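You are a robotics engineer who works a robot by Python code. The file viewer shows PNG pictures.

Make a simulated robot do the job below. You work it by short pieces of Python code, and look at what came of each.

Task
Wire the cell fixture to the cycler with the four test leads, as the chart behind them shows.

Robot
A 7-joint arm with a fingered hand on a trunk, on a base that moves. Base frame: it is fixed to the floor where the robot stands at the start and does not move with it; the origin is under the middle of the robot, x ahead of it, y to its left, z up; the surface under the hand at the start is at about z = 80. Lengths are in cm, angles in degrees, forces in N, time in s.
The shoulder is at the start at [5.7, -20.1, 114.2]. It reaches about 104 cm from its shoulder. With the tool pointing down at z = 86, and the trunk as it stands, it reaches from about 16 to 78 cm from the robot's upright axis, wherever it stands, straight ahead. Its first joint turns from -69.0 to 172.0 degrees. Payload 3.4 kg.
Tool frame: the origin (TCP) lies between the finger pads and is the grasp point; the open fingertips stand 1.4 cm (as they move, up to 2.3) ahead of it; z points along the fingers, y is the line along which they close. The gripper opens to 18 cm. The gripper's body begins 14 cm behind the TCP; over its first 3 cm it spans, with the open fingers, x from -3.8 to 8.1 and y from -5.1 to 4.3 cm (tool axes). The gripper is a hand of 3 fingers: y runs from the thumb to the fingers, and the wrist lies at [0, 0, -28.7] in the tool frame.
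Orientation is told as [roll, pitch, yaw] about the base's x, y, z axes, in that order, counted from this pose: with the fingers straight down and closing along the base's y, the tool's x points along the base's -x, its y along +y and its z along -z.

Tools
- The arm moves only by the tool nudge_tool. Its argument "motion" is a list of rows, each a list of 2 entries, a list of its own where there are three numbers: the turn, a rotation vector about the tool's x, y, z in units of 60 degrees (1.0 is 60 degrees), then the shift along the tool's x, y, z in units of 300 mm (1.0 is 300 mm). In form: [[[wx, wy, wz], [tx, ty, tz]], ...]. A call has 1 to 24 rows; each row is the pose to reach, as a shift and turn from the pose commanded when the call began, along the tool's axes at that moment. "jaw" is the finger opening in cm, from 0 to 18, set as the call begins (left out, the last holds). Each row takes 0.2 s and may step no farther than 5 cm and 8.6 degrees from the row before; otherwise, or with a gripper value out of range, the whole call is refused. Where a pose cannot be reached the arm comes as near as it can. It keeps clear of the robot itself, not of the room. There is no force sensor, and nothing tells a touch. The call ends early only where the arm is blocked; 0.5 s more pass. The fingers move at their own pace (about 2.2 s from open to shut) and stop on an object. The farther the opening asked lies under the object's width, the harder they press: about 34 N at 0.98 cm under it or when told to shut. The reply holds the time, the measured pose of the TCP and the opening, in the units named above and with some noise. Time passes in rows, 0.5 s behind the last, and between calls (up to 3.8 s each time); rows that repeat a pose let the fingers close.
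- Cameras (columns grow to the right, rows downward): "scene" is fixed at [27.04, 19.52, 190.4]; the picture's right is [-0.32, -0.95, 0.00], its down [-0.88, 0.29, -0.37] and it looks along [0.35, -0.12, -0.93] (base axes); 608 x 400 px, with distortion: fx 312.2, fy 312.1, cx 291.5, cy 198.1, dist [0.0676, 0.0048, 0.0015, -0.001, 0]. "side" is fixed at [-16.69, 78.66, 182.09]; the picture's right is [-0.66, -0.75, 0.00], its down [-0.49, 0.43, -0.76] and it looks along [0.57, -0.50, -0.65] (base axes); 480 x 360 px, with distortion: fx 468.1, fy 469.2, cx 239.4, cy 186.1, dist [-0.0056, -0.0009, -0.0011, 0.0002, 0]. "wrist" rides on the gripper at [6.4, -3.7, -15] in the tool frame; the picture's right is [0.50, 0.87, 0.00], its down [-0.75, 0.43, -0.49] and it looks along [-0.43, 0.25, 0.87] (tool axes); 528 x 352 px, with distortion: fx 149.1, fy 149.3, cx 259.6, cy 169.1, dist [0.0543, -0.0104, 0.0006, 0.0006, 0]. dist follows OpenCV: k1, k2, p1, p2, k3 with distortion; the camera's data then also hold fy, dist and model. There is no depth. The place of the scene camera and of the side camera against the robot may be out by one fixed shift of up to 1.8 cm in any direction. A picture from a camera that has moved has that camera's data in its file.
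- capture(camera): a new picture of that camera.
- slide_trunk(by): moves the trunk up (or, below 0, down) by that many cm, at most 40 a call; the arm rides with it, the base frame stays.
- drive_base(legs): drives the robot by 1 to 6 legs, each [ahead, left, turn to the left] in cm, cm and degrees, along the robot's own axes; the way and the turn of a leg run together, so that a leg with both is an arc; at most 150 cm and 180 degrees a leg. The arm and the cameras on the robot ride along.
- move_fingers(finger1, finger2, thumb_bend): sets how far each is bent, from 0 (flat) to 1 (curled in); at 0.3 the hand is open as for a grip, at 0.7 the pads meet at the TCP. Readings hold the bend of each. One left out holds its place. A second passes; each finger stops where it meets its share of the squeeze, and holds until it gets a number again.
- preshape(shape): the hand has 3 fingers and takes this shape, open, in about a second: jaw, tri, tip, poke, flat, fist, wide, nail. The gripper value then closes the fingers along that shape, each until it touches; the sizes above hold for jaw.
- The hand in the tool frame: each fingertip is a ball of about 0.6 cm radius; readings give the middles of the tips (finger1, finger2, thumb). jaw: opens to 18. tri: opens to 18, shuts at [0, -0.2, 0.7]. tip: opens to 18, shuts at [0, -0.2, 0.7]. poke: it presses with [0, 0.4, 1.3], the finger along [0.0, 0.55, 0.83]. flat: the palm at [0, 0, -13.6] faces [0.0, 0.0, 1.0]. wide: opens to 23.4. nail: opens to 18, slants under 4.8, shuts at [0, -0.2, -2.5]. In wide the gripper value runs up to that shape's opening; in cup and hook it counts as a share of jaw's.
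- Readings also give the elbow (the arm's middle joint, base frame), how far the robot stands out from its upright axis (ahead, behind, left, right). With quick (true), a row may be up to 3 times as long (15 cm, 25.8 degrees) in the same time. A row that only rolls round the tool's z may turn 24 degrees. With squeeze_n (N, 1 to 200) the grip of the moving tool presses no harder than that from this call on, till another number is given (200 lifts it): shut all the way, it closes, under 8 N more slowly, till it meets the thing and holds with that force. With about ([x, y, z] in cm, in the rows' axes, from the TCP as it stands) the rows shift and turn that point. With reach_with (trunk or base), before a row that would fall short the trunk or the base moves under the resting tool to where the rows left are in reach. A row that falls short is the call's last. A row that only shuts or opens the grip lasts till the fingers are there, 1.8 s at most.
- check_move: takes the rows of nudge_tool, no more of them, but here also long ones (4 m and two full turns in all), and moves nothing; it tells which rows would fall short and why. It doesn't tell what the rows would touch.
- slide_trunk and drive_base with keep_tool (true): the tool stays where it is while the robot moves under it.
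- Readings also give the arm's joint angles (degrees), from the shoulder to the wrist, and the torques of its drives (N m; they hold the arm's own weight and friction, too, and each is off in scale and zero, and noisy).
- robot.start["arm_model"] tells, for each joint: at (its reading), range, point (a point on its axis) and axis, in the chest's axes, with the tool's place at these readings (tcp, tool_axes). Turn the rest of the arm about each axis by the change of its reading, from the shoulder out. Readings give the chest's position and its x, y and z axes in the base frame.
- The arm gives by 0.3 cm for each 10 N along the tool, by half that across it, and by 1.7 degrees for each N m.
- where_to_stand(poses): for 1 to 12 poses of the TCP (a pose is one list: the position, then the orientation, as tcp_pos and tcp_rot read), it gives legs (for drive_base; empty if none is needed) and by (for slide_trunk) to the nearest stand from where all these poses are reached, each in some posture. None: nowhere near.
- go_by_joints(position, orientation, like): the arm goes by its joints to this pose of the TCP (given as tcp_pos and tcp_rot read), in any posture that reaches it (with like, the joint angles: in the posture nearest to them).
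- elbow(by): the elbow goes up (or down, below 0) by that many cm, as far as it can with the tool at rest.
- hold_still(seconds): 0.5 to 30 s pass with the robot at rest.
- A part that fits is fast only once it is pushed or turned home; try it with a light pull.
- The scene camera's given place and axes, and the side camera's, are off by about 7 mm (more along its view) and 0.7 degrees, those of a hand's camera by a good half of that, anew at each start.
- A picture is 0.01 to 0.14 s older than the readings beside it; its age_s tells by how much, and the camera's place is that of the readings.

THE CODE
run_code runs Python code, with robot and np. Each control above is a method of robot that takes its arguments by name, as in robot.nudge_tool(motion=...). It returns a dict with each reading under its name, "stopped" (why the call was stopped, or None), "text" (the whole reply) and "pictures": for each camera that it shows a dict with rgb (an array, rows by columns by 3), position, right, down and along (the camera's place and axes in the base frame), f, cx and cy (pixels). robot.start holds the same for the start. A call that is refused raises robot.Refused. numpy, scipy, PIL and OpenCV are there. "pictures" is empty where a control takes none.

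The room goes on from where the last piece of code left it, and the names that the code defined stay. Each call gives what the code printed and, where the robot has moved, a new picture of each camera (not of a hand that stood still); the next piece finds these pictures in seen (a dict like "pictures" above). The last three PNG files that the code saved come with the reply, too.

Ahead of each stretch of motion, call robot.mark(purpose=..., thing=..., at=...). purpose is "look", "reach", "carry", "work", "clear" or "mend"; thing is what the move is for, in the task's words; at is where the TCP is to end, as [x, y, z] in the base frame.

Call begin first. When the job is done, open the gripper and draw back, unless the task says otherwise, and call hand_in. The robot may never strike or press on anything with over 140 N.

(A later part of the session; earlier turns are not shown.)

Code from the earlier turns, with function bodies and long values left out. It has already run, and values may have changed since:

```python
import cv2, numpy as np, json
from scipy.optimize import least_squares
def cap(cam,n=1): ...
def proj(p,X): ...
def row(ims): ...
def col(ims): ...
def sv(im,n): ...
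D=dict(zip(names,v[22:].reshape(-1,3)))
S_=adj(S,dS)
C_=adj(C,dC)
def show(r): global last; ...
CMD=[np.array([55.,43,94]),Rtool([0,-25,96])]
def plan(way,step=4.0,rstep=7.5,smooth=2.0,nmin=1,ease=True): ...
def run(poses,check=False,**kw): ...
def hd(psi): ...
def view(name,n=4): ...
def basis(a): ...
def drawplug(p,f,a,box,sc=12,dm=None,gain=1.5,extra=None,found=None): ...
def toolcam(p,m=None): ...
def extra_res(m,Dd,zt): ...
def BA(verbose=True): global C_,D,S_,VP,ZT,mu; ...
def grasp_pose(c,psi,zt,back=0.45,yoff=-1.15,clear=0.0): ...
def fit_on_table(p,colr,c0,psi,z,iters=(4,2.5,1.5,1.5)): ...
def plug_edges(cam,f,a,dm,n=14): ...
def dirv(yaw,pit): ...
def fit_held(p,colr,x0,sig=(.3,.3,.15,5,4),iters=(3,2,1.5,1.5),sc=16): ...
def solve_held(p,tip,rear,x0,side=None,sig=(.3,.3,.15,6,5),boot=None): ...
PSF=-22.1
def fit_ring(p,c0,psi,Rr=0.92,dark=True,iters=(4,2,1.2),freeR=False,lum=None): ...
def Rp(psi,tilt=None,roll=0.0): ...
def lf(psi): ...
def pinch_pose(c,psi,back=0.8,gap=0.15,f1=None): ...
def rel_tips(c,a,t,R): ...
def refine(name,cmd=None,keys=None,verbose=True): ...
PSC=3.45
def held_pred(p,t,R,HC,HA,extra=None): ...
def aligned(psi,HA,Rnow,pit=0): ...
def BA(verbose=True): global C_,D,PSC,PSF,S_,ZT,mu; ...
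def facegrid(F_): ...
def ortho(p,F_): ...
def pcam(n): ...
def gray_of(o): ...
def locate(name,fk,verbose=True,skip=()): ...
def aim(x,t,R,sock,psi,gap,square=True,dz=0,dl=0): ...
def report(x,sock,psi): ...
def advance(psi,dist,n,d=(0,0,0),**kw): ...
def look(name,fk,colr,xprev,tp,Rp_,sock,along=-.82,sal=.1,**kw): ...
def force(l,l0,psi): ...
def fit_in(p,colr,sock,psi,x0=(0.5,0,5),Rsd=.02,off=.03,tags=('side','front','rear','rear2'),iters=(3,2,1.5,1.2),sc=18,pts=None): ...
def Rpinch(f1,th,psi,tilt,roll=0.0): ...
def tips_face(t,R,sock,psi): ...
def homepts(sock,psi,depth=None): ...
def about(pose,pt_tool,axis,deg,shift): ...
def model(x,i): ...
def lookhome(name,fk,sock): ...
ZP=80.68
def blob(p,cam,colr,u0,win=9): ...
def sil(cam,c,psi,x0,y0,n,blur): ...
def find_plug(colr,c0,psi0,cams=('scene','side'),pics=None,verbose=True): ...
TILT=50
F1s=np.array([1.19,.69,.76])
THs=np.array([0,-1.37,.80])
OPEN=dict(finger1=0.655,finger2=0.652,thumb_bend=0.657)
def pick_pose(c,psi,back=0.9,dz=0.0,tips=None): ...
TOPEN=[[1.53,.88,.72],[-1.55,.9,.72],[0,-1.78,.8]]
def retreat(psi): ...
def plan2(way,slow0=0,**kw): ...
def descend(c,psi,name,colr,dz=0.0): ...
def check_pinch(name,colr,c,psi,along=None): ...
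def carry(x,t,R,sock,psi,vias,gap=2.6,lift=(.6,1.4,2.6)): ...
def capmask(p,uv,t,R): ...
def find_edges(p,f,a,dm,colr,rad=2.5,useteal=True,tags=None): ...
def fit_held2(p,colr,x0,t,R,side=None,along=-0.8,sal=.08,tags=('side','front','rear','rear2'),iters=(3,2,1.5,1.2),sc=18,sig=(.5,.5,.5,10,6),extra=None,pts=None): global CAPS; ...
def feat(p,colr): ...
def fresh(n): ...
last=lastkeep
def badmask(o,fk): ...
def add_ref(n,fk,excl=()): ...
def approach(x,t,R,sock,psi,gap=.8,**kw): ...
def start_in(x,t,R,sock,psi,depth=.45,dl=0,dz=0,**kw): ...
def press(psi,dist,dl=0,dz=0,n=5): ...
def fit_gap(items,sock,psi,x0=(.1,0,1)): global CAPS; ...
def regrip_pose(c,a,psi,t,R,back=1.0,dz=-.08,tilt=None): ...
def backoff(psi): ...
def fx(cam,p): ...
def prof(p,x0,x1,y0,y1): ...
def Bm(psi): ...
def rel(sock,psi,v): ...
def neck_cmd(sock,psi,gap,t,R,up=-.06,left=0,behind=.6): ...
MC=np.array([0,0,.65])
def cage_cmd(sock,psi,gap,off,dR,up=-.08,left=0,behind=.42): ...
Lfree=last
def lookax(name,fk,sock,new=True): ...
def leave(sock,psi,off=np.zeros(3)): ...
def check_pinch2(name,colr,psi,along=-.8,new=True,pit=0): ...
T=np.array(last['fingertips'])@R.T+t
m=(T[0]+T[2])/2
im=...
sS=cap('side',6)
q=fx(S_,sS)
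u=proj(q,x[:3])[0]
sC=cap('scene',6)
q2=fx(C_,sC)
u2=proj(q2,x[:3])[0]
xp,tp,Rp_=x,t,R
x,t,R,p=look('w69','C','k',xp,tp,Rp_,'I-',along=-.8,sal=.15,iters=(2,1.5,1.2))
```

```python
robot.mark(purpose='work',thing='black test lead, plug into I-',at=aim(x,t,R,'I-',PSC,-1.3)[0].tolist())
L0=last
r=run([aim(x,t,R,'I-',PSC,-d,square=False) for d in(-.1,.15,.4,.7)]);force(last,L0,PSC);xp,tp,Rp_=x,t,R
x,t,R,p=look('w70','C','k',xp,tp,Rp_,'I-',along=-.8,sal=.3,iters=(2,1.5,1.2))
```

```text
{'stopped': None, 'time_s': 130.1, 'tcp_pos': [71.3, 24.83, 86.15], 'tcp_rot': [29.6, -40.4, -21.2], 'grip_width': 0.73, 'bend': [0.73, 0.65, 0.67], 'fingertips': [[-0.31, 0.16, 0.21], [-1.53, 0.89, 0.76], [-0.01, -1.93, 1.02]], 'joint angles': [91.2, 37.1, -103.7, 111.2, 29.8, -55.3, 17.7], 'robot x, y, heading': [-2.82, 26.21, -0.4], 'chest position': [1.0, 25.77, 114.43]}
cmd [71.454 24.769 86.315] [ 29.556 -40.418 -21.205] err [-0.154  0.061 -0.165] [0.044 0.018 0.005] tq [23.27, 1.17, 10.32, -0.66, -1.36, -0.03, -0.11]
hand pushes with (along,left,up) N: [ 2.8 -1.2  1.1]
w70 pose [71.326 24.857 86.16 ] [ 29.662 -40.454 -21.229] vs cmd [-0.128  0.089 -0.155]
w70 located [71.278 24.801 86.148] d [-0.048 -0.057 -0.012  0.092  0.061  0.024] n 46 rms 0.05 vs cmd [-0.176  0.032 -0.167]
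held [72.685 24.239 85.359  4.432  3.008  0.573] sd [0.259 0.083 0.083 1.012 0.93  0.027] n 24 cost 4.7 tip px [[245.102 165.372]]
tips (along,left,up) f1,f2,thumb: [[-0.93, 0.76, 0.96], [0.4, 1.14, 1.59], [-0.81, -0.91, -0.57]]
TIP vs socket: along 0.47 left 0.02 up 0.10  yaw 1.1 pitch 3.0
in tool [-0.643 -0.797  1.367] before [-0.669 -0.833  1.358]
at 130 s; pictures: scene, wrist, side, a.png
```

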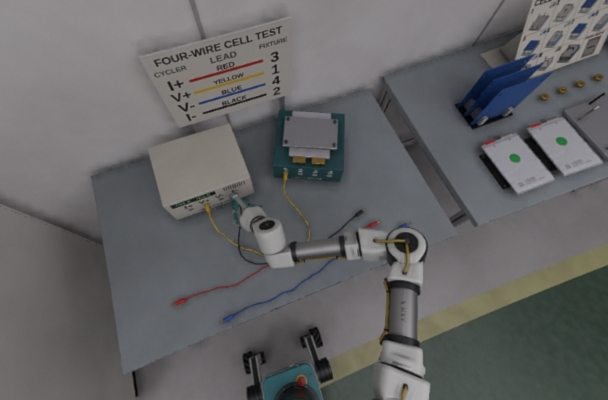

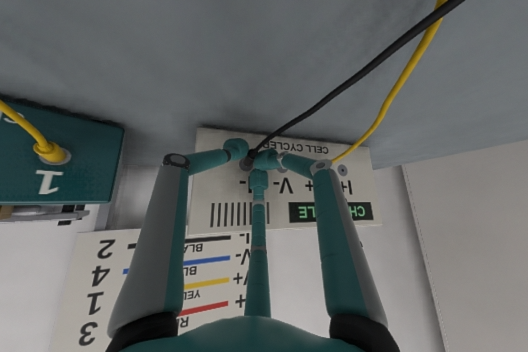

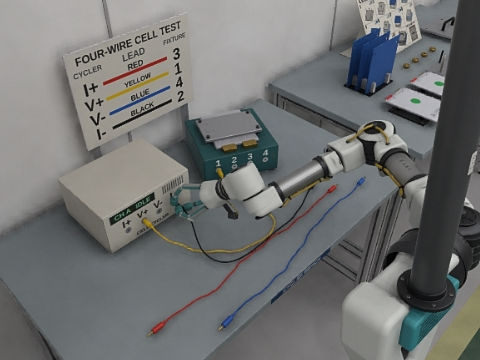

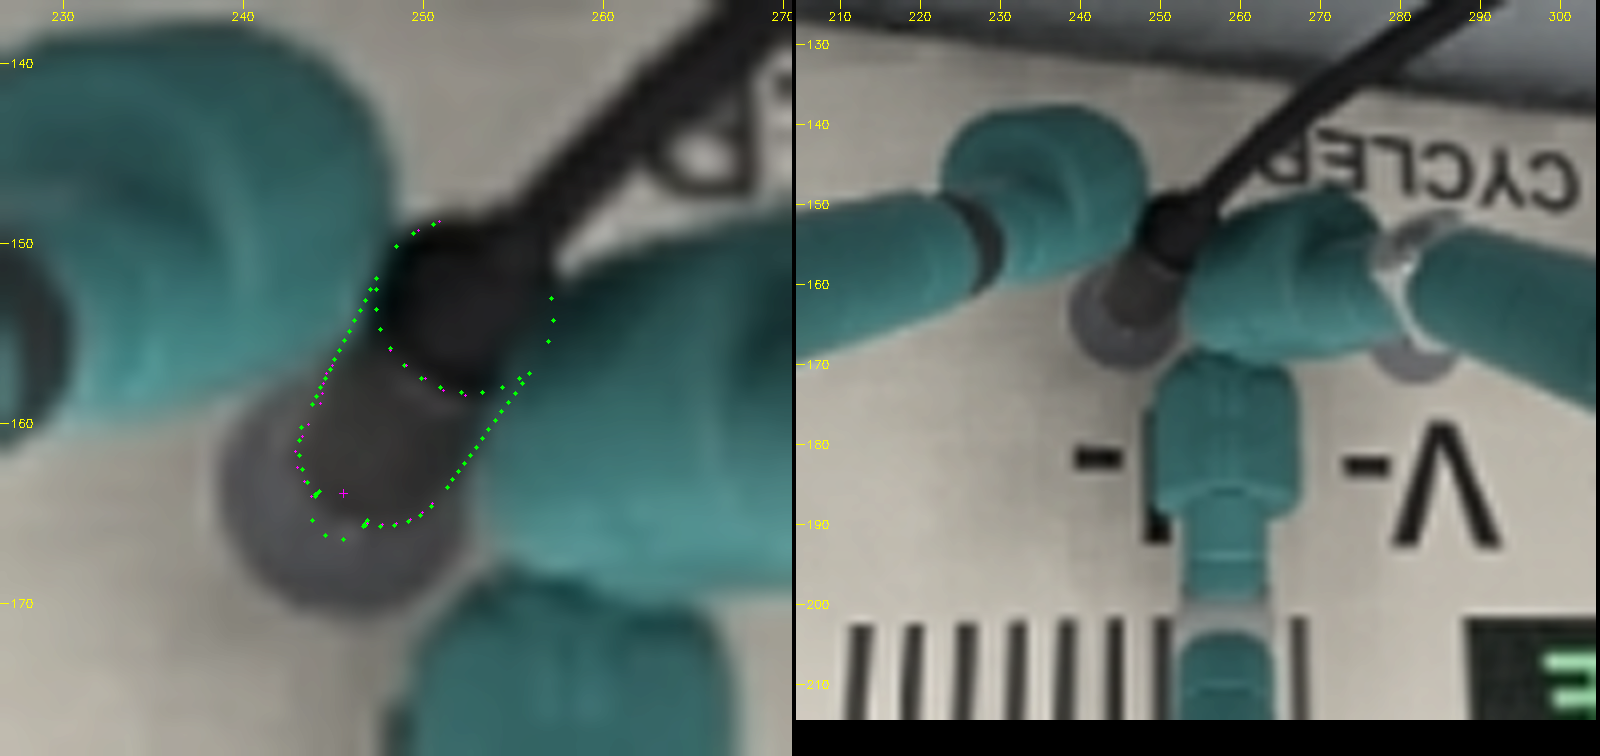

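```python
r=press(PSC,1.0,dz=.03,n=3);force(last,L0,PSC);xp,tp,Rp_=x,t,R
x,t,R,p=look('w71','C','k',xp,tp,Rp_,'I-',along=-.75,sal=.4,iters=(2,1.5,1.2))
xg,im,c_,a_=fit_gap([(p,'k')],'I-',PSC,x0=(.6,0,1));sv(im,'b.png')
```

```text
{'stopped': None, 'time_s': 131.3, 'tcp_pos': [72.39, 24.82, 86.5], 'tcp_rot': [29.7, -40.4, -21.3], 'grip_width': 0.65, 'bend': [0.72, 0.65, 0.67], 'fingertips': [[0.01, 0.4, 0.39], [-1.53, 0.89, 0.76], [-0.05, -1.71, 0.92]], 'joint angles': [91.4, 36.3, -103.4, 109.2, 30.9, -54.4, 16.7], 'robot x, y, heading': [-2.82, 26.21, -0.4], 'chest position': [1.04, 25.65, 114.26]}
cmd [72.452 24.826 86.345] [ 29.556 -40.418 -21.205] err [-0.062 -0.006  0.155] [ 0.144  0.018 -0.095] tq [22.69, -0.8, 9.57, 0.13, -1.2, 0.51, -0.15]
hand pushes with (along,left,up) N: [ 3.4  1.1 -0.3]
w71 pose [72.356 24.858 86.492] [ 29.727 -40.427 -21.393] vs cmd [-0.096  0.032  0.147]
w71 located [72.387 24.796 86.396] d [ 0.031 -0.063 -0.095  0.011  0.06  -0.044] n 63 rms 0.04 vs cmd [-0.065 -0.031  0.051]
held [73.485 24.313 85.638 -2.572  1.675  0.879] sd [0.343 0.104 0.111 1.709 1.239 0.032] n 21 cost 10.3 tip px [[243.511 164.426]]
tips (along,left,up) f1,f2,thumb: [[-0.85, 0.92, 0.67], [0.54, 1.1, 1.57], [-0.42, -0.9, -0.45]]
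TIP vs socket: along 1.26 left -0.35 up 0.30  yaw -5.9 pitch 1.7
in tool [-0.421 -0.713  1.152] before [-0.643 -0.797  1.367]
GAP,yaw,pitch,R,off [-0.34  -1.079 10.474  0.692  0.356  0.015] sd [0.109 1.046 1.215 0.015 0.032 0.028] n 22 cost 31.4
at 132 s; pictures: scene, wrist, side, a.png, b.png
```

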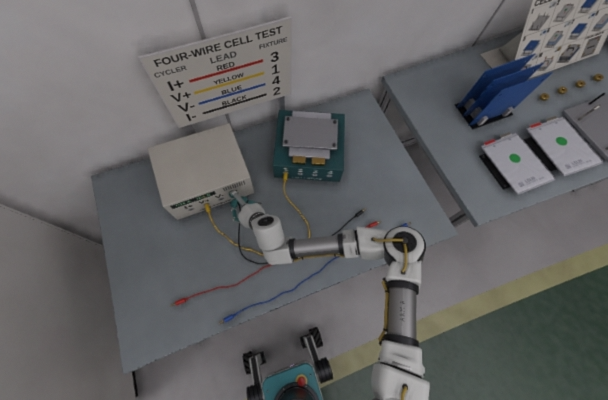

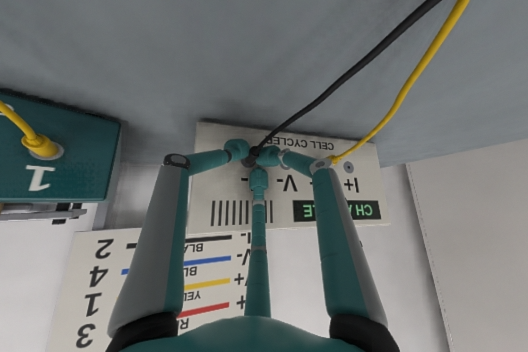

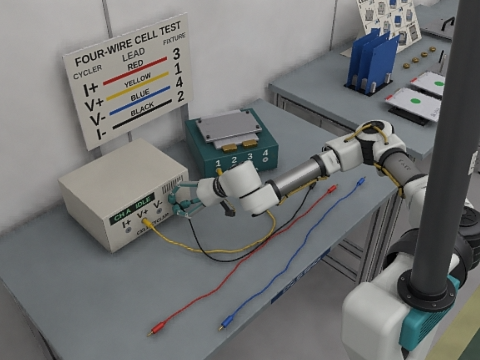

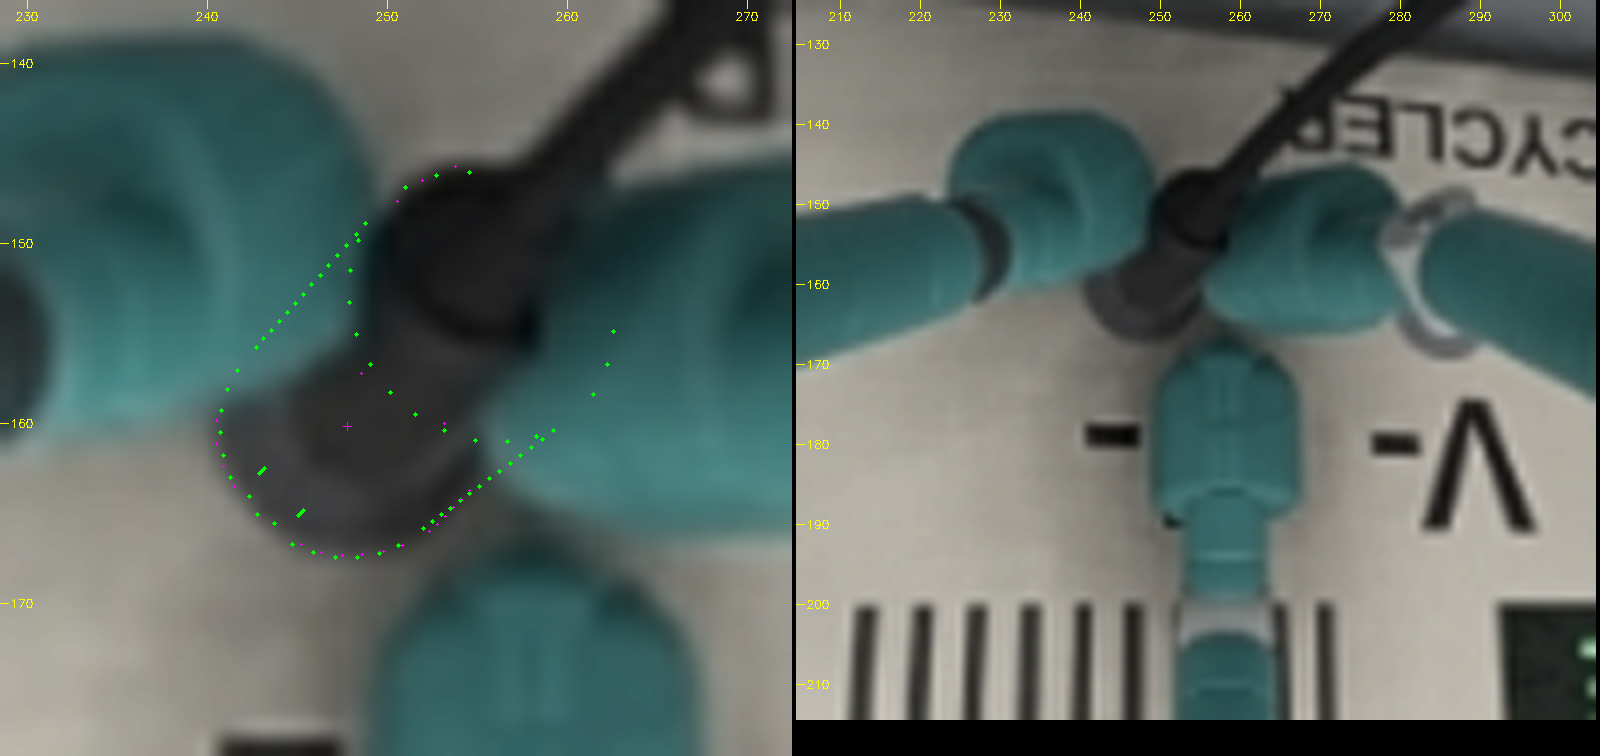

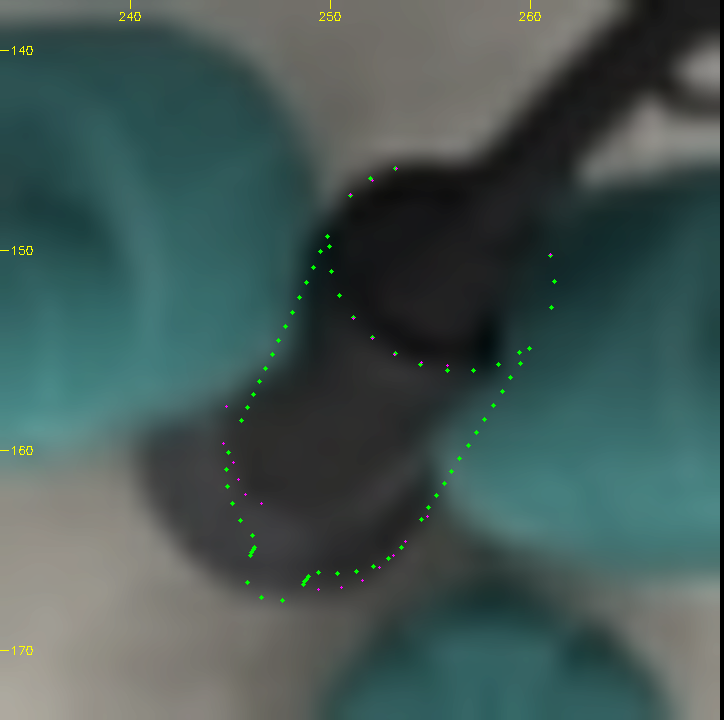

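```python
def gap_pts(p,sock,psi,pts):
    f=lambda x:np.r_[np.concatenate([(proj(p,D[sock]-dirv(psi+x[1],x[2])*(x[0]+k))[0]-np.array(uv))/.35 for k,uv in pts]),x[1]/1.2,(x[2]-1)/1.8]
    o=least_squares(f,[.5,0,1]);print('gap,yaw,pitch',o.x,'sd',np.sqrt(np.diag(np.linalg.inv(o.jac.T@o.jac))));return o.x
g=gap_pts(p,'I-',PSC,[(0,(249.3,158.7)),(3,(255,150.7))])
def to_cage(sock,psi,gap,name,fk,off=None):
    t,R=VP[name];off=np.array([0,0,-.08]) if off is None else off
    cm,Rc=cage_cmd(sock,psi,gap,off,np.eye(3))
    robot.mark(purpose='reach',thing='neck of the plug in '+sock+', to press it home',at=cm.tolist())
    show(robot.move_fingers(finger1=.652,finger2=.652,thumb_bend=.652))
    run(plan([(cm,Rc)],step=1.5,rstep=7),squeeze_n=34)
    global Lfree;Lfree=last
    return lookax('w%d'%(int(name[1:])+1),fk,sock)
im,T=to_cage('I-',PSC,float(np.clip(g[0],.4,1.)),'w71','C');sv(im,'a.png')
```

```text
gap,yaw,pitch [ 0.789 -0.305  0.781] sd [0.134 0.709 0.936]
{'stopped': None, 'time_s': 133.0, 'tcp_pos': [72.5, 24.89, 86.28], 'tcp_rot': [29.7, -40.4, -21.3], 'grip_width': 1.58, 'bend': [0.65, 0.65, 0.66], 'fingertips': [[1.6, 0.97, 0.82], [-1.53, 0.89, 0.76], [0.0, -1.69, 0.83]], 'joint angles': [91.4, 36.2, -103.5, 109.1, 30.8, -54.3, 16.7], 'robot x, y, heading': [-2.81, 26.21, -0.4], 'chest position': [1.09, 25.48, 114.31]}
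{'stopped': None, 'time_s': 134.5, 'tcp_pos': [70.57, 24.15, 85.7], 'tcp_rot': [46.8, -51.9, -51.2], 'grip_width': 1.65, 'bend': [0.65, 0.65, 0.65], 'fingertips': [[1.63, 0.96, 0.78], [-1.53, 0.89, 0.76], [-0.08, -1.82, 0.66]], 'joint angles': [79.4, 30.9, -104.0, 110.2, -0.7, -76.4, 40.6], 'robot x, y, heading': [-2.81, 26.21, -0.4], 'chest position': [1.03, 25.59, 114.37]}
cmd [70.693 24.176 85.705] [ 46.622 -52.03  -51.074] err [-0.123 -0.026 -0.005] [ 0.178  0.13  -0.126] tq [20.72, -0.6, 8.63, 2.64, -1.12, -0.16, -0.03]
w72 pose [70.595 24.203 85.671] [ 46.859 -51.946 -51.308] vs cmd [-0.098  0.027 -0.034]
w72 located [70.601 24.272 85.586] d [ 0.006  0.07  -0.084 -0.025  0.063 -0.04 ] n 64 rms 0.06 vs cmd [-0.092  0.097 -0.119]
tips vs socket [[-4.54, 1.75, -1.03], [-3.45, 0.1, 1.44], [-4.67, -1.51, -0.88]]
centre [-4.29  0.1  -0.12]
at 135 s; pictures: scene, wrist, side, a.png
```

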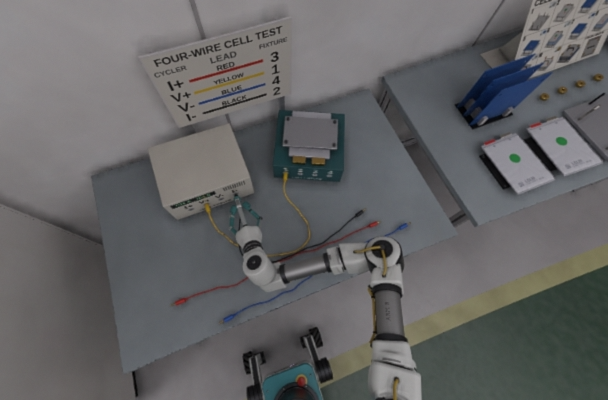

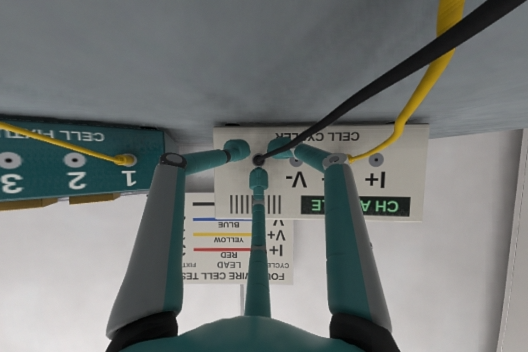

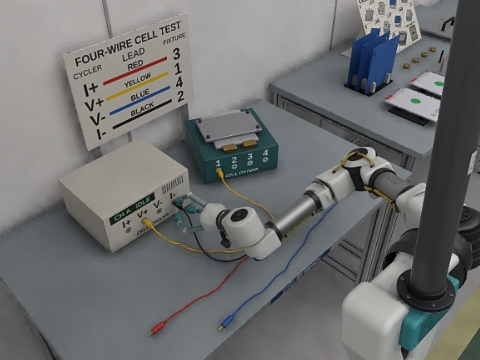

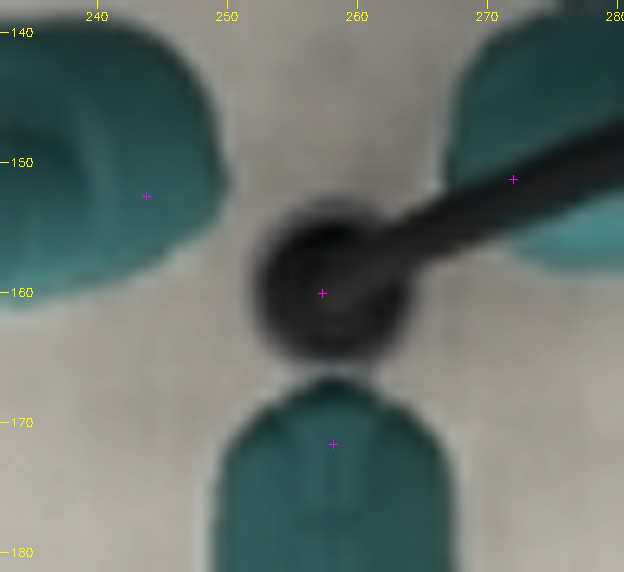

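```python
def cage_press(sock,fk,name,thing,to=-2.4,dl=0,dz=0):
    psi=PSC if fk=='C' else PSF
    cur=(CMD[0]+CMD[1]@MC-D[sock])@hd(psi);dist=to-cur
    robot.mark(purpose='work',thing=thing+', press plug home in '+sock,at=(CMD[0]+hd(psi)*(dist-.9)).tolist())
    show(robot.move_fingers(finger1=.72,finger2=.695,thumb_bend=.707));force(last,Lfree,psi)
    T=np.array(last['fingertips'])
    if T[1][0]>-.55 or T[1][0]<-1.6: print('CAGE ODD');return lookax(name,fk,sock)
    press(psi,dist,dl=dl,dz=dz,n=max(4,int(np.ceil(dist/.35))));force(last,Lfree,psi)
    return lookax(name,fk,sock)
im2,T=cage_press('I-','C','w73','black test lead');sv(row([im,im2]),'a.png')
```

```text
{'stopped': None, 'time_s': 135.6, 'tcp_pos': [70.57, 24.37, 85.61], 'tcp_rot': [47.0, -52.1, -51.3], 'grip_width': 0.01, 'bend': [0.7, 0.67, 0.7], 'fingertips': [[0.48, 0.33, 0.62], [-1.07, 0.64, 0.95], [0.05, -0.97, 0.81]], 'joint angles': [79.4, 30.9, -104.0, 110.3, -0.9, -76.5, 40.7], 'robot x, y, heading': [-2.81, 26.21, -0.4], 'chest position': [0.93, 25.68, 114.3]}
hand pushes with (along,left,up) N: [ 1.9 -0.4 -2.9]
{'stopped': None, 'time_s': 137.2, 'tcp_pos': [71.6, 24.37, 85.76], 'tcp_rot': [47.0, -52.0, -51.3], 'grip_width': 0.01, 'bend': [0.71, 0.67, 0.69], 'fingertips': [[0.3, 0.15, 0.37], [-1.14, 0.5, 0.74], [0.01, -0.93, 0.7]], 'joint angles': [79.4, 30.3, -103.4, 108.0, -0.3, -74.7, 40.1], 'robot x, y, heading': [-2.82, 26.21, -0.4], 'chest position': [0.83, 25.7, 114.35]}
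cmd [72.499 24.28  85.705] [ 46.622 -52.03  -51.074] err [-0.899  0.09   0.055] [ 0.378  0.03  -0.226] tq [24.93, 3.42, 11.39, -3.79, -1.13, -0.2, -0.19]
hand pushes with (along,left,up) N: [20.8  0.2 -3.5]
w73 pose [71.579 24.407 85.743] [ 47.048 -51.995 -51.359] vs cmd [-0.92   0.127  0.039]
w73 located [71.553 24.479 85.717] d [-0.026  0.072 -0.027  0.018  0.039 -0.036] n 67 rms 0.07 vs cmd [-0.946  0.199  0.012]
tips vs socket [[-3.66, 0.54, -0.04], [-2.73, 0.11, 1.1], [-3.5, -0.55, -0.43]]
centre [-3.33  0.25  0.01]
at 137 s; pictures: scene, wrist, side, a.png
```

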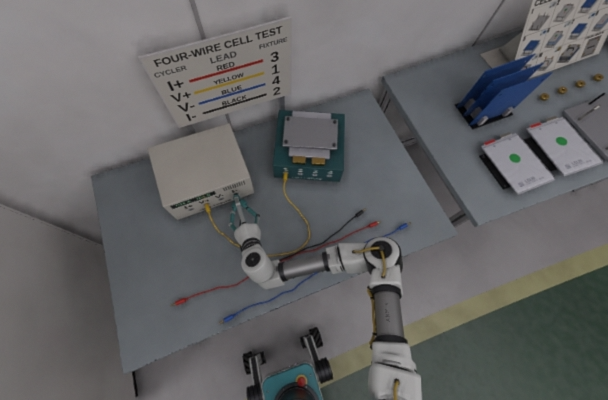

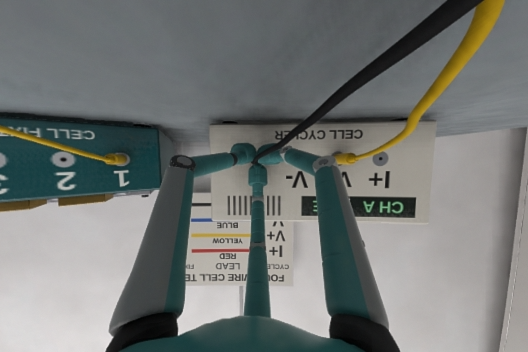

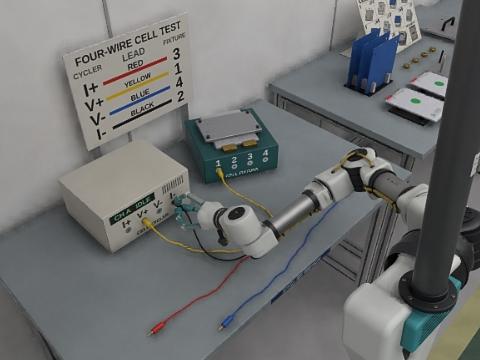

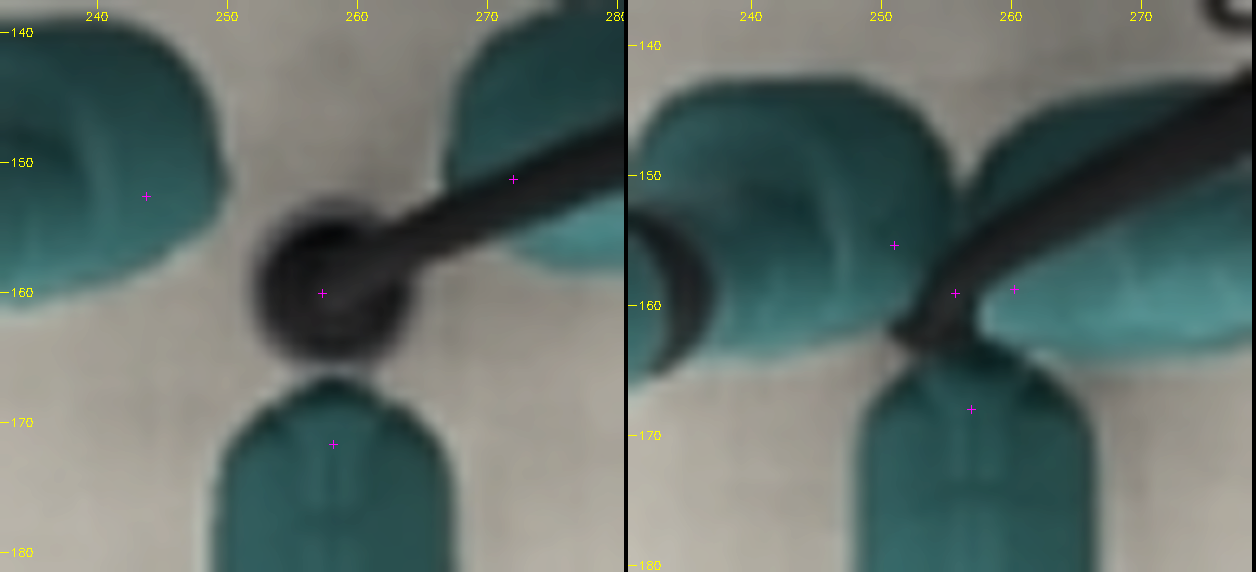

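```python
def finish(sock,fk,colr,name,thing,pull=1.35):
    psi=PSC if fk=='C' else PSF
    robot.mark(purpose='work',thing=thing+', light pull at '+sock,at=(CMD[0]-hd(psi)*pull).tolist())
    advance(psi,-pull,2);force(last,Lfree,psi)
    print('centre after pull',((np.array(last['tcp_pos'])+CMD[1]@MC-D[sock])@Bm(psi).T).round(2))
    w=leave(sock,psi);robot.mark(purpose='clear',thing=thing+' in '+sock,at=w[-1][0].tolist())
    show(robot.move_fingers(**OPEN))
    run(plan(w,step=2.4,rstep=7,smooth=.6))
    global t,R
    view(name,6);p=locate(name,fk);t,R=VP[name]
    x,im,c_,a_=fit_gap([(p,colr)],sock,psi)
    p=fresh(name);u=proj(p,D[sock]-hd(psi)*1.5)[0]
    sv(row([im,drawplug(p,D[sock],hd(psi),(u[0]-16,u[1]-18,u[0]+16,u[1]+18),20,gain=2.0 if colr=='k' else 1.3)]),'a.png');return x
xg=finish('I-','C','k','w74','black test lead')
cK,psK,im=find_plug('k',np.array([55.49,-18.17,ZP]),-85.6);sv(im,'b.png')
```

```text
{'stopped': None, 'time_s': 138.0, 'tcp_pos': [71.33, 24.37, 85.66], 'tcp_rot': [47.1, -52.1, -51.4], 'grip_width': 0.01, 'bend': [0.71, 0.66, 0.69], 'fingertips': [[0.17, 0.52, 0.38], [-1.14, 0.67, 0.81], [-0.01, -0.8, 0.7]], 'joint angles': [79.9, 30.8, -104.3, 109.2, -0.6, -75.4, 40.9], 'robot x, y, heading': [-2.79, 26.22, -0.4], 'chest position': [1.08, 25.89, 114.2]}
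cmd [71.151 24.202 85.705] [ 46.622 -52.03  -51.074] err [ 0.179  0.168 -0.045] [ 0.478 -0.07  -0.326] tq [19.26, 1.77, 7.56, 2.23, -0.47, -0.59, -0.03]
hand pushes with (along,left,up) N: [-1.2 -2.1 -1.7]
centre after pull [-3.56  0.16 -0.04]
{'stopped': None, 'time_s': 139.2, 'tcp_pos': [71.14, 24.16, 85.82], 'tcp_rot': [46.8, -52.0, -51.2], 'grip_width': 1.55, 'bend': [0.65, 0.65, 0.65], 'fingertips': [[1.54, 0.85, 0.78], [-1.53, 0.98, 0.73], [0.01, -1.86, 0.77]], 'joint angles': [80.0, 30.8, -104.3, 109.5, -0.3, -75.7, 40.7], 'robot x, y, heading': [-2.81, 26.21, -0.4], 'chest position': [0.98, 25.73, 114.33]}
{'stopped': None, 'time_s': 140.6, 'tcp_pos': [70.47, 24.06, 91.38], 'tcp_rot': [30.1, -41.9, -38.9], 'grip_width': 1.51, 'bend': [0.65, 0.65, 0.65], 'fingertips': [[1.54, 0.85, 0.78], [-1.53, 0.98, 0.73], [0.04, -1.65, 0.64]], 'joint angles': [89.9, 31.0, -96.2, 113.8, 29.7, -79.3, 28.6], 'robot x, y, heading': [-2.81, 26.21, -0.4], 'chest position': [1.0, 25.85, 114.44]}
cmd [70.696 23.999 91.455] [ 30.184 -41.969 -38.968] err [-0.226  0.061 -0.075] [-0.084  0.069  0.068] tq [22.54, -0.84, 9.62, 1.02, -1.11, 0.0, -0.15]
w74 pose [70.375 24.073 91.402] [ 30.127 -41.913 -38.852] vs cmd [-0.321  0.074 -0.053]
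w74 located [70.454 24.038 91.289] d [ 0.078 -0.034 -0.113  0.079  0.092 -0.082] n 70 rms 0.06 vs cmd [-0.243  0.04  -0.166]
GAP,yaw,pitch,R,off [ 0.01   0.305  0.873  0.63  -0.005 -0.001] sd [0.079 0.427 0.82  0.009 0.014 0.02 ] n 57 cost 8.3
k plug at [ 55.712 -17.008  80.68 ] heading -69.9 ncc 0.614
at 141 s; pictures: scene, wrist, side, a.png, b.png
```

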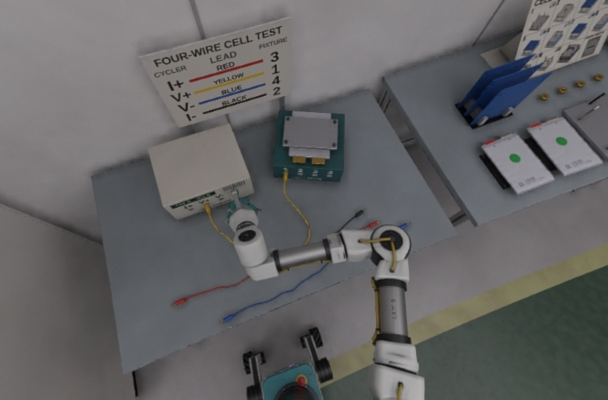

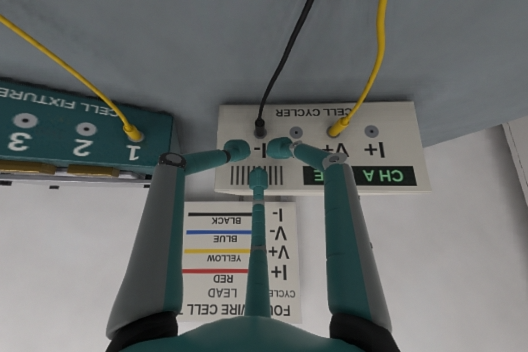

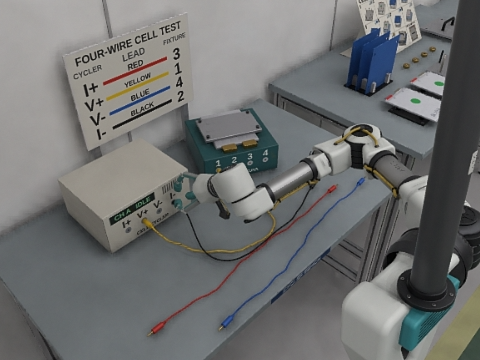

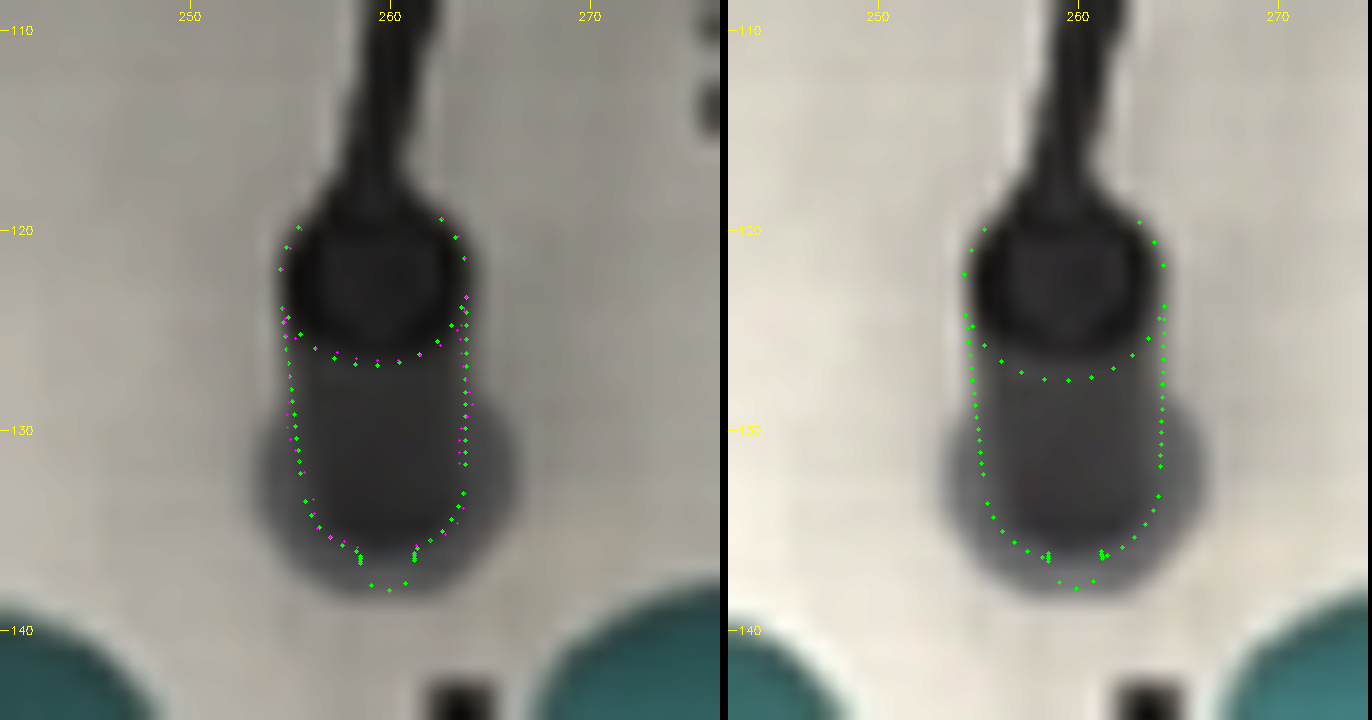

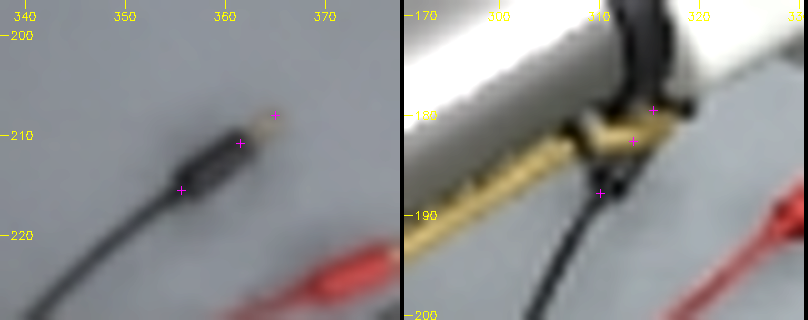

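```python
cK,psK,im=find_plug('k',cK,-72,cams=('scene',));sv(im,'b.png')
c0=cK+hd(psK)*.15;ps0=psK
tg,Rg_=pick_pose(c0,ps0,tips=TOPEN);hov=tg+[0,0,4.5]-hd(ps0)*.8
ps=plan([(np.array([66,14,92.5]),Rpinch(F1s,THs,-14,TILT)),(hov+[1.2,4,2.2],Rpinch(F1s,THs,ps0+7,TILT)),(hov,Rg_)],step=4.2,rstep=7.5,smooth=3)
print(len(ps),hov);txt=run(ps,check=True)
if 'every row is in reach' in txt:
    robot.mark(purpose='reach',thing='black test lead, fixture-end plug',at=tg.tolist())
    r=run(ps,squeeze_n=13)
    p=view('w75',6);c,psi,im=fit_on_table(p,'k',c0,ps0,ZP);sv(im,'a.png')
```

```text
k plug at [ 55.7   -17.005  80.68 ] heading -70.8 ncc 0.877
12 [ 55.163 -15.4    86.42 ]
every row is in reach
fingertips at the last pose, as now bent (base frame): [[56.6, -14.9, 85.2], [55.7, -17.1, 87.2], [53.8, -15.8, 85.3]]
{'stopped': None, 'time_s': 143.5, 'tcp_pos': [55.33, -15.3, 86.49], 'tcp_rot': [30.2, -41.7, -113.1], 'grip_width': 1.51, 'bend': [0.65, 0.65, 0.65], 'fingertips': [[1.54, 0.85, 0.78], [-1.53, 0.98, 0.73], [0.04, -1.65, 0.64]], 'joint angles': [99.6, 53.2, -113.7, 121.4, 48.8, -110.8, 80.3], 'robot x, y, heading': [-2.81, 26.21, -0.4], 'chest position': [0.95, 25.48, 114.62]}
cmd [ 55.163 -15.4    86.42 ] [  30.184  -41.969 -113.121] err [0.167 0.1   0.07 ] [0.016 0.269 0.021] tq [17.94, -1.27, 8.29, 0.32, -1.0, -0.46, -0.05]
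w75 pose [ 55.364 -15.281  86.454] [  30.169  -41.716 -113.135] vs cmd [0.2   0.119 0.035]
plug [ 55.73  -17.213 -71.967] sd [0.015 0.033 0.384] n 68 cost 24.5
at 143 s; pictures: scene, wrist, side, b.png, a.png
```

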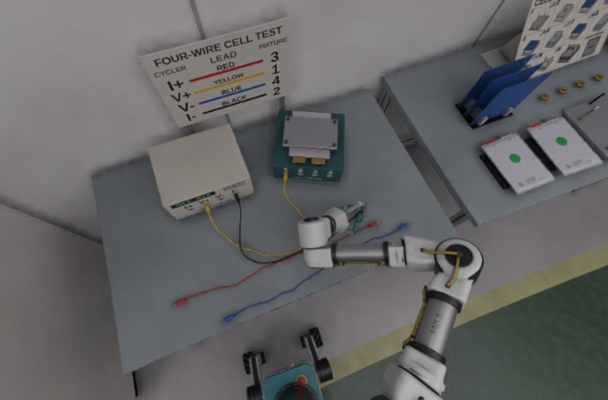

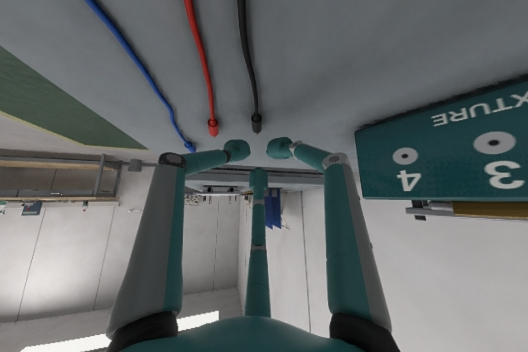

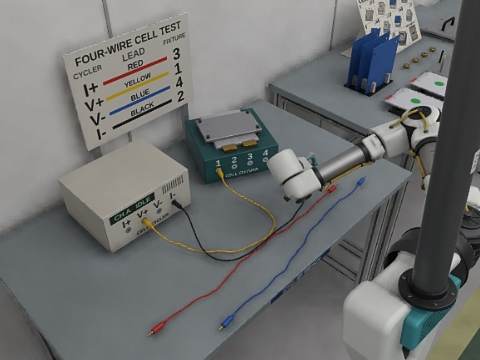

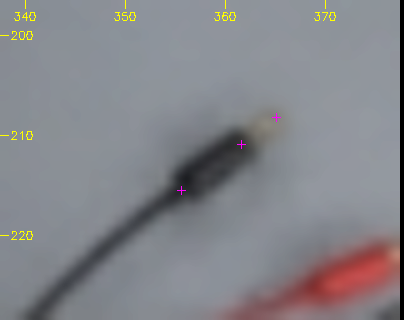

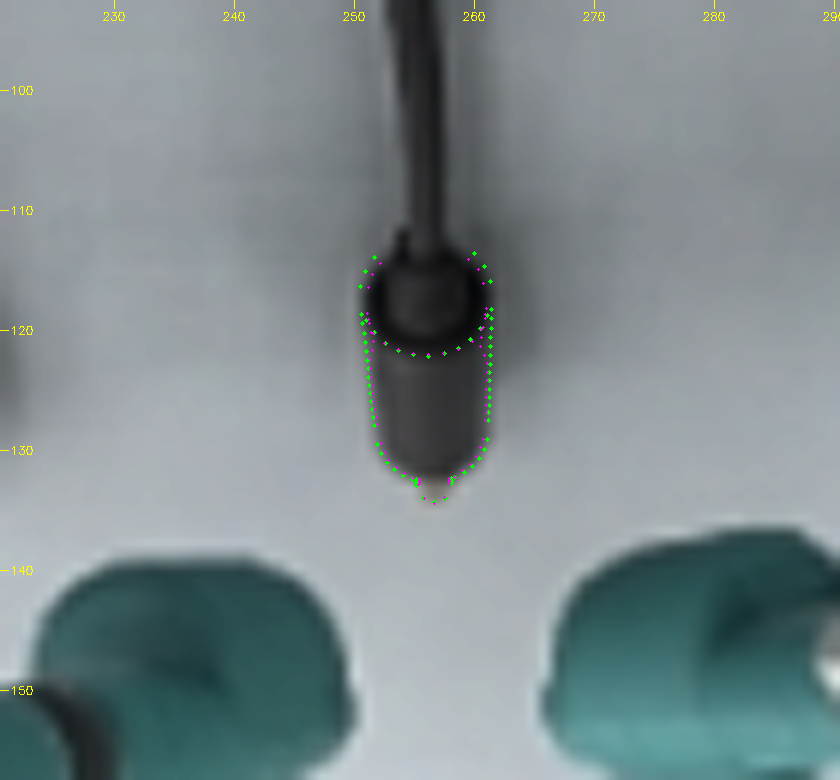

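```python
def pick(c,psi,colr,n):
    descend(c,psi,'w%d'%(n-1),colr)
    x,im,t,R,p=check_pinch('w%d'%n,colr,c,psi);T=np.array(last['fingertips'])@R.T+t-x[:3];T=T@Bm(x[3]).T
    ok=max(T[0,2],T[2,2])<.22 and min(T[0,1],-T[2,1])>1.15 and -1.25<(T[0,0]+T[2,0])/2<-.6
    if not ok: print('NOT CLOSING');sv(im,'a.png');return x,t,R,False
    al=(T[0,0]+T[2,0])/2+.13
    show(robot.move_fingers(finger1=.69,thumb_bend=.715))
    x,im2,t,R,p=check_pinch2('w%d'%(n+1),colr,x[3],along=al);sv(row([im,im2]),'a.png')
    T=np.array(last['fingertips']);print('sep',np.linalg.norm(T[0]-T[2]));return x,t,R,True
x,t,R,ok=pick(c,psi,'k',76)
```

```text
{'stopped': None, 'time_s': 144.5, 'tcp_pos': [55.3, -16.17, 81.85], 'tcp_rot': [30.0, -42.2, -114.1], 'grip_width': 1.52, 'bend': [0.65, 0.65, 0.65], 'fingertips': [[1.54, 0.85, 0.78], [-1.53, 0.98, 0.73], [0.04, -1.65, 0.64]], 'joint angles': [96.1, 52.0, -116.4, 117.9, 46.1, -107.6, 82.8], 'robot x, y, heading': [-2.81, 26.21, -0.4], 'chest position': [0.93, 25.6, 114.55]}
cmd [ 55.223 -16.362  81.886] [  30.206  -42.222 -114.231] err [ 0.077  0.192 -0.036] [-0.206  0.022  0.131] tq [17.4, -0.35, 7.11, 0.9, -0.86, -0.03, -0.03]
w76 pose [ 55.359 -16.109  81.858] [  30.023  -42.131 -114.115] vs cmd [ 0.137  0.253 -0.028]
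held [ 55.728 -17.219  80.696 -71.966   0.281   0.627] sd [0.023 0.076 0.029 0.395 0.511 0.008] n 57 cost 8.5 tip px [[258.835 161.143]]
tips (along,left,up) f1,f2,thumb: [[-1.14, 1.48, -0.05], [0.57, 0.07, 2.08], [-1.25, -1.43, 0.12]]
{'stopped': None, 'time_s': 145.9, 'tcp_pos': [55.34, -16.13, 81.88], 'tcp_rot': [30.0, -42.1, -114.1], 'grip_width': 0.69, 'bend': [0.67, 0.65, 0.68], 'fingertips': [[0.98, 0.45, 0.88], [-1.53, 0.98, 0.73], [0.05, -1.4, 0.9]], 'joint angles': [96.1, 52.1, -116.4, 117.9, 46.0, -107.5, 82.7], 'robot x, y, heading': [-2.81, 26.21, -0.4], 'chest position': [0.92, 25.55, 114.44]}
w77 pose [ 55.376 -16.074  81.848] [  30.115  -42.074 -114.188] vs cmd [ 0.153  0.288 -0.038]
held [ 55.638 -17.366  80.619 -72.044   0.444   0.636] sd [0.029 0.077 0.037 0.95  0.67  0.02 ] n 24 cost 1.5 tip px [[257.748 160.98 ]]
tips (along,left,up) f1,f2,thumb: [[-1.02, 1.01, 0.18], [0.43, 0.22, 2.15], [-1.11, -1.06, 0.1]]
sep 2.070700364610969
at 146 s; pictures: scene, wrist, side, a.png
```

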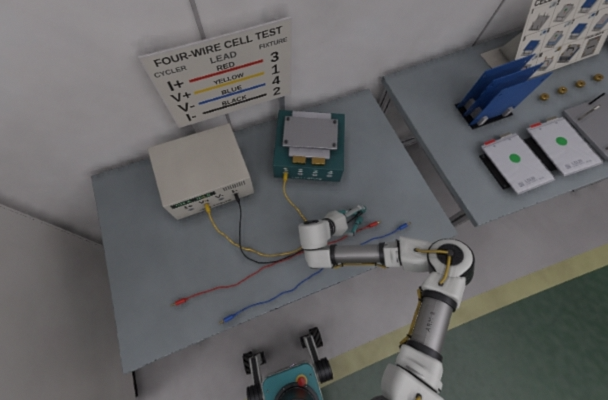

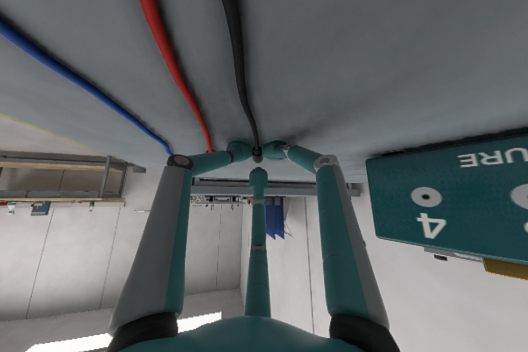

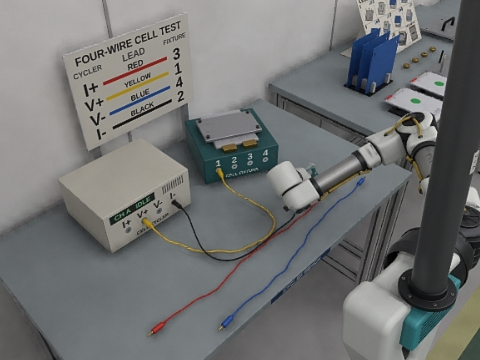

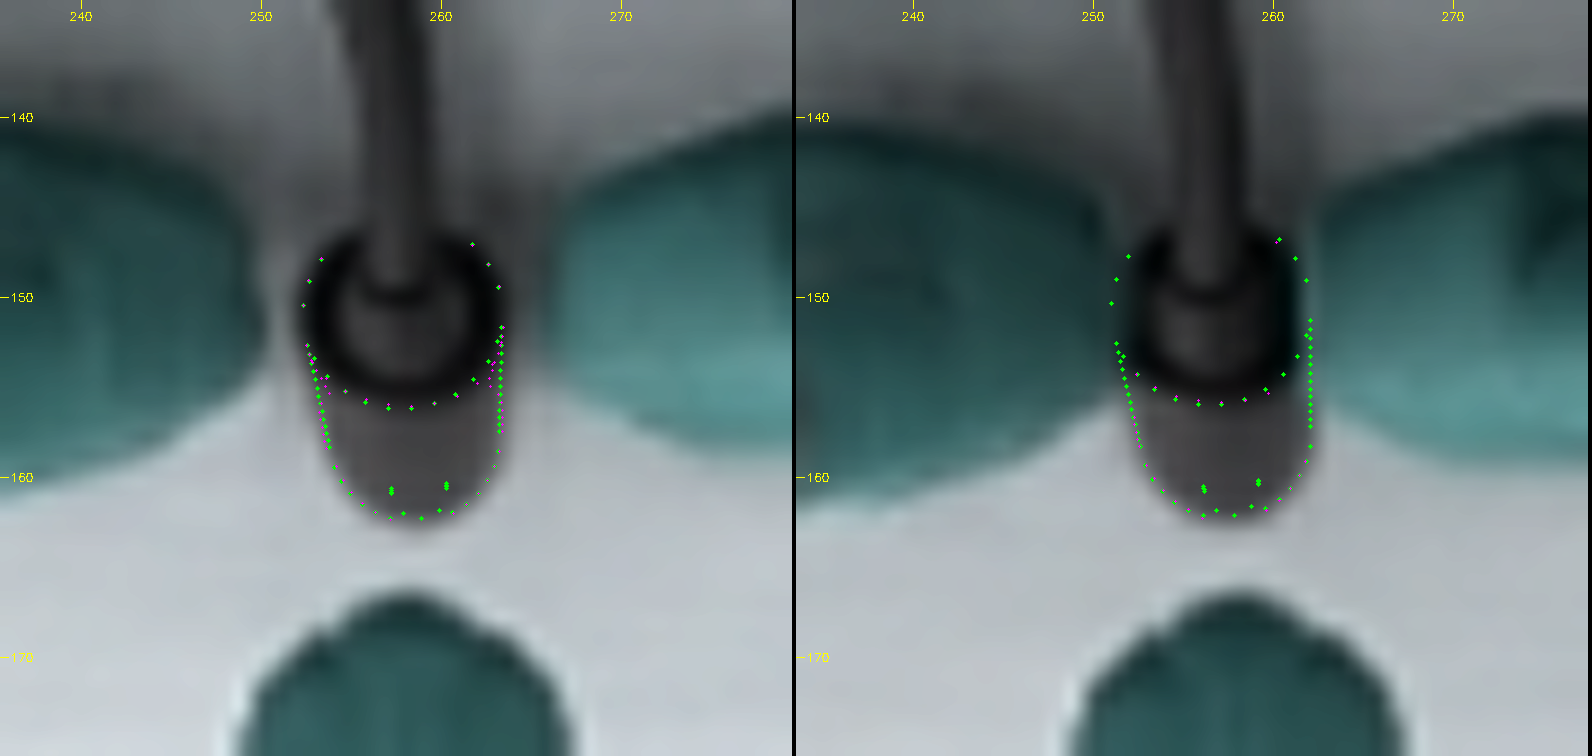

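```python
def bring(x,t,R,sock,fk,colr,vias,name,thing,along):
    psi=PSC if fk=='C' else PSF
    ps=carry(x,t,R,sock,psi,vias)
    print(len(ps));txt=run(ps,check=True)
    assert 'every row is in reach' in txt
    robot.mark(purpose='carry',thing=thing+' to socket '+sock,at=ps[-1][0].tolist())
    run(ps)
    return look(name,fk,colr,x,t,R,sock,along=along,sal=.1,iters=(4,3,2,1.5,1.2))
x,t,R,p=bring(x,t,R,'2','F','k',[([60.5,-7,88.5],-46)],'w78','black test lead',-1.0)
```

```text
13
every row is in reach
fingertips at the last pose, as now bent (base frame): [[70.1, 3.0, 85.5], [71.2, 1.5, 87.5], [69.2, 0.9, 85.5]]
{'stopped': None, 'time_s': 149.1, 'tcp_pos': [69.33, 2.03, 86.51], 'tcp_rot': [29.6, -41.4, -64.2], 'grip_width': 0.78, 'bend': [0.68, 0.65, 0.68], 'fingertips': [[0.94, 0.44, 0.77], [-1.53, 0.98, 0.73], [-0.01, -1.67, 1.0]], 'joint angles': [103.2, 45.1, -118.5, 117.5, 31.9, -79.7, 51.1], 'robot x, y, heading': [-2.81, 26.21, -0.4], 'chest position': [1.07, 25.54, 114.04]}
cmd [69.503  2.157 86.648] [ 29.715 -41.744 -64.179] err [-0.173 -0.127 -0.138] [-0.115  0.344 -0.021] tq [20.44, -0.92, 8.72, 0.45, -1.23, -0.06, -0.12]
w78 pose [69.313  2.118 86.562] [ 29.668 -41.415 -64.232] vs cmd [-0.19  -0.039 -0.086]
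few matches 2
held [ 70.33    1.39   85.466 -21.088   6.204   0.601] sd [0.093 0.045 0.039 0.736 0.735 0.015] n 32 cost 9.4 tip px [[257.248 164.294]]
tips (along,left,up) f1,f2,thumb: [[-0.96, 1.15, 0.24], [0.74, 0.35, 1.93], [-1.05, -1.16, -0.05]]
TIP vs socket: along -2.86 left -0.18 up 0.41  yaw 1.2 pitch 6.2
in tool [-0.097 -0.245  1.642] before [ 0.029 -0.153  1.795]
at 149 s; pictures: scene, wrist, side, a.png
```

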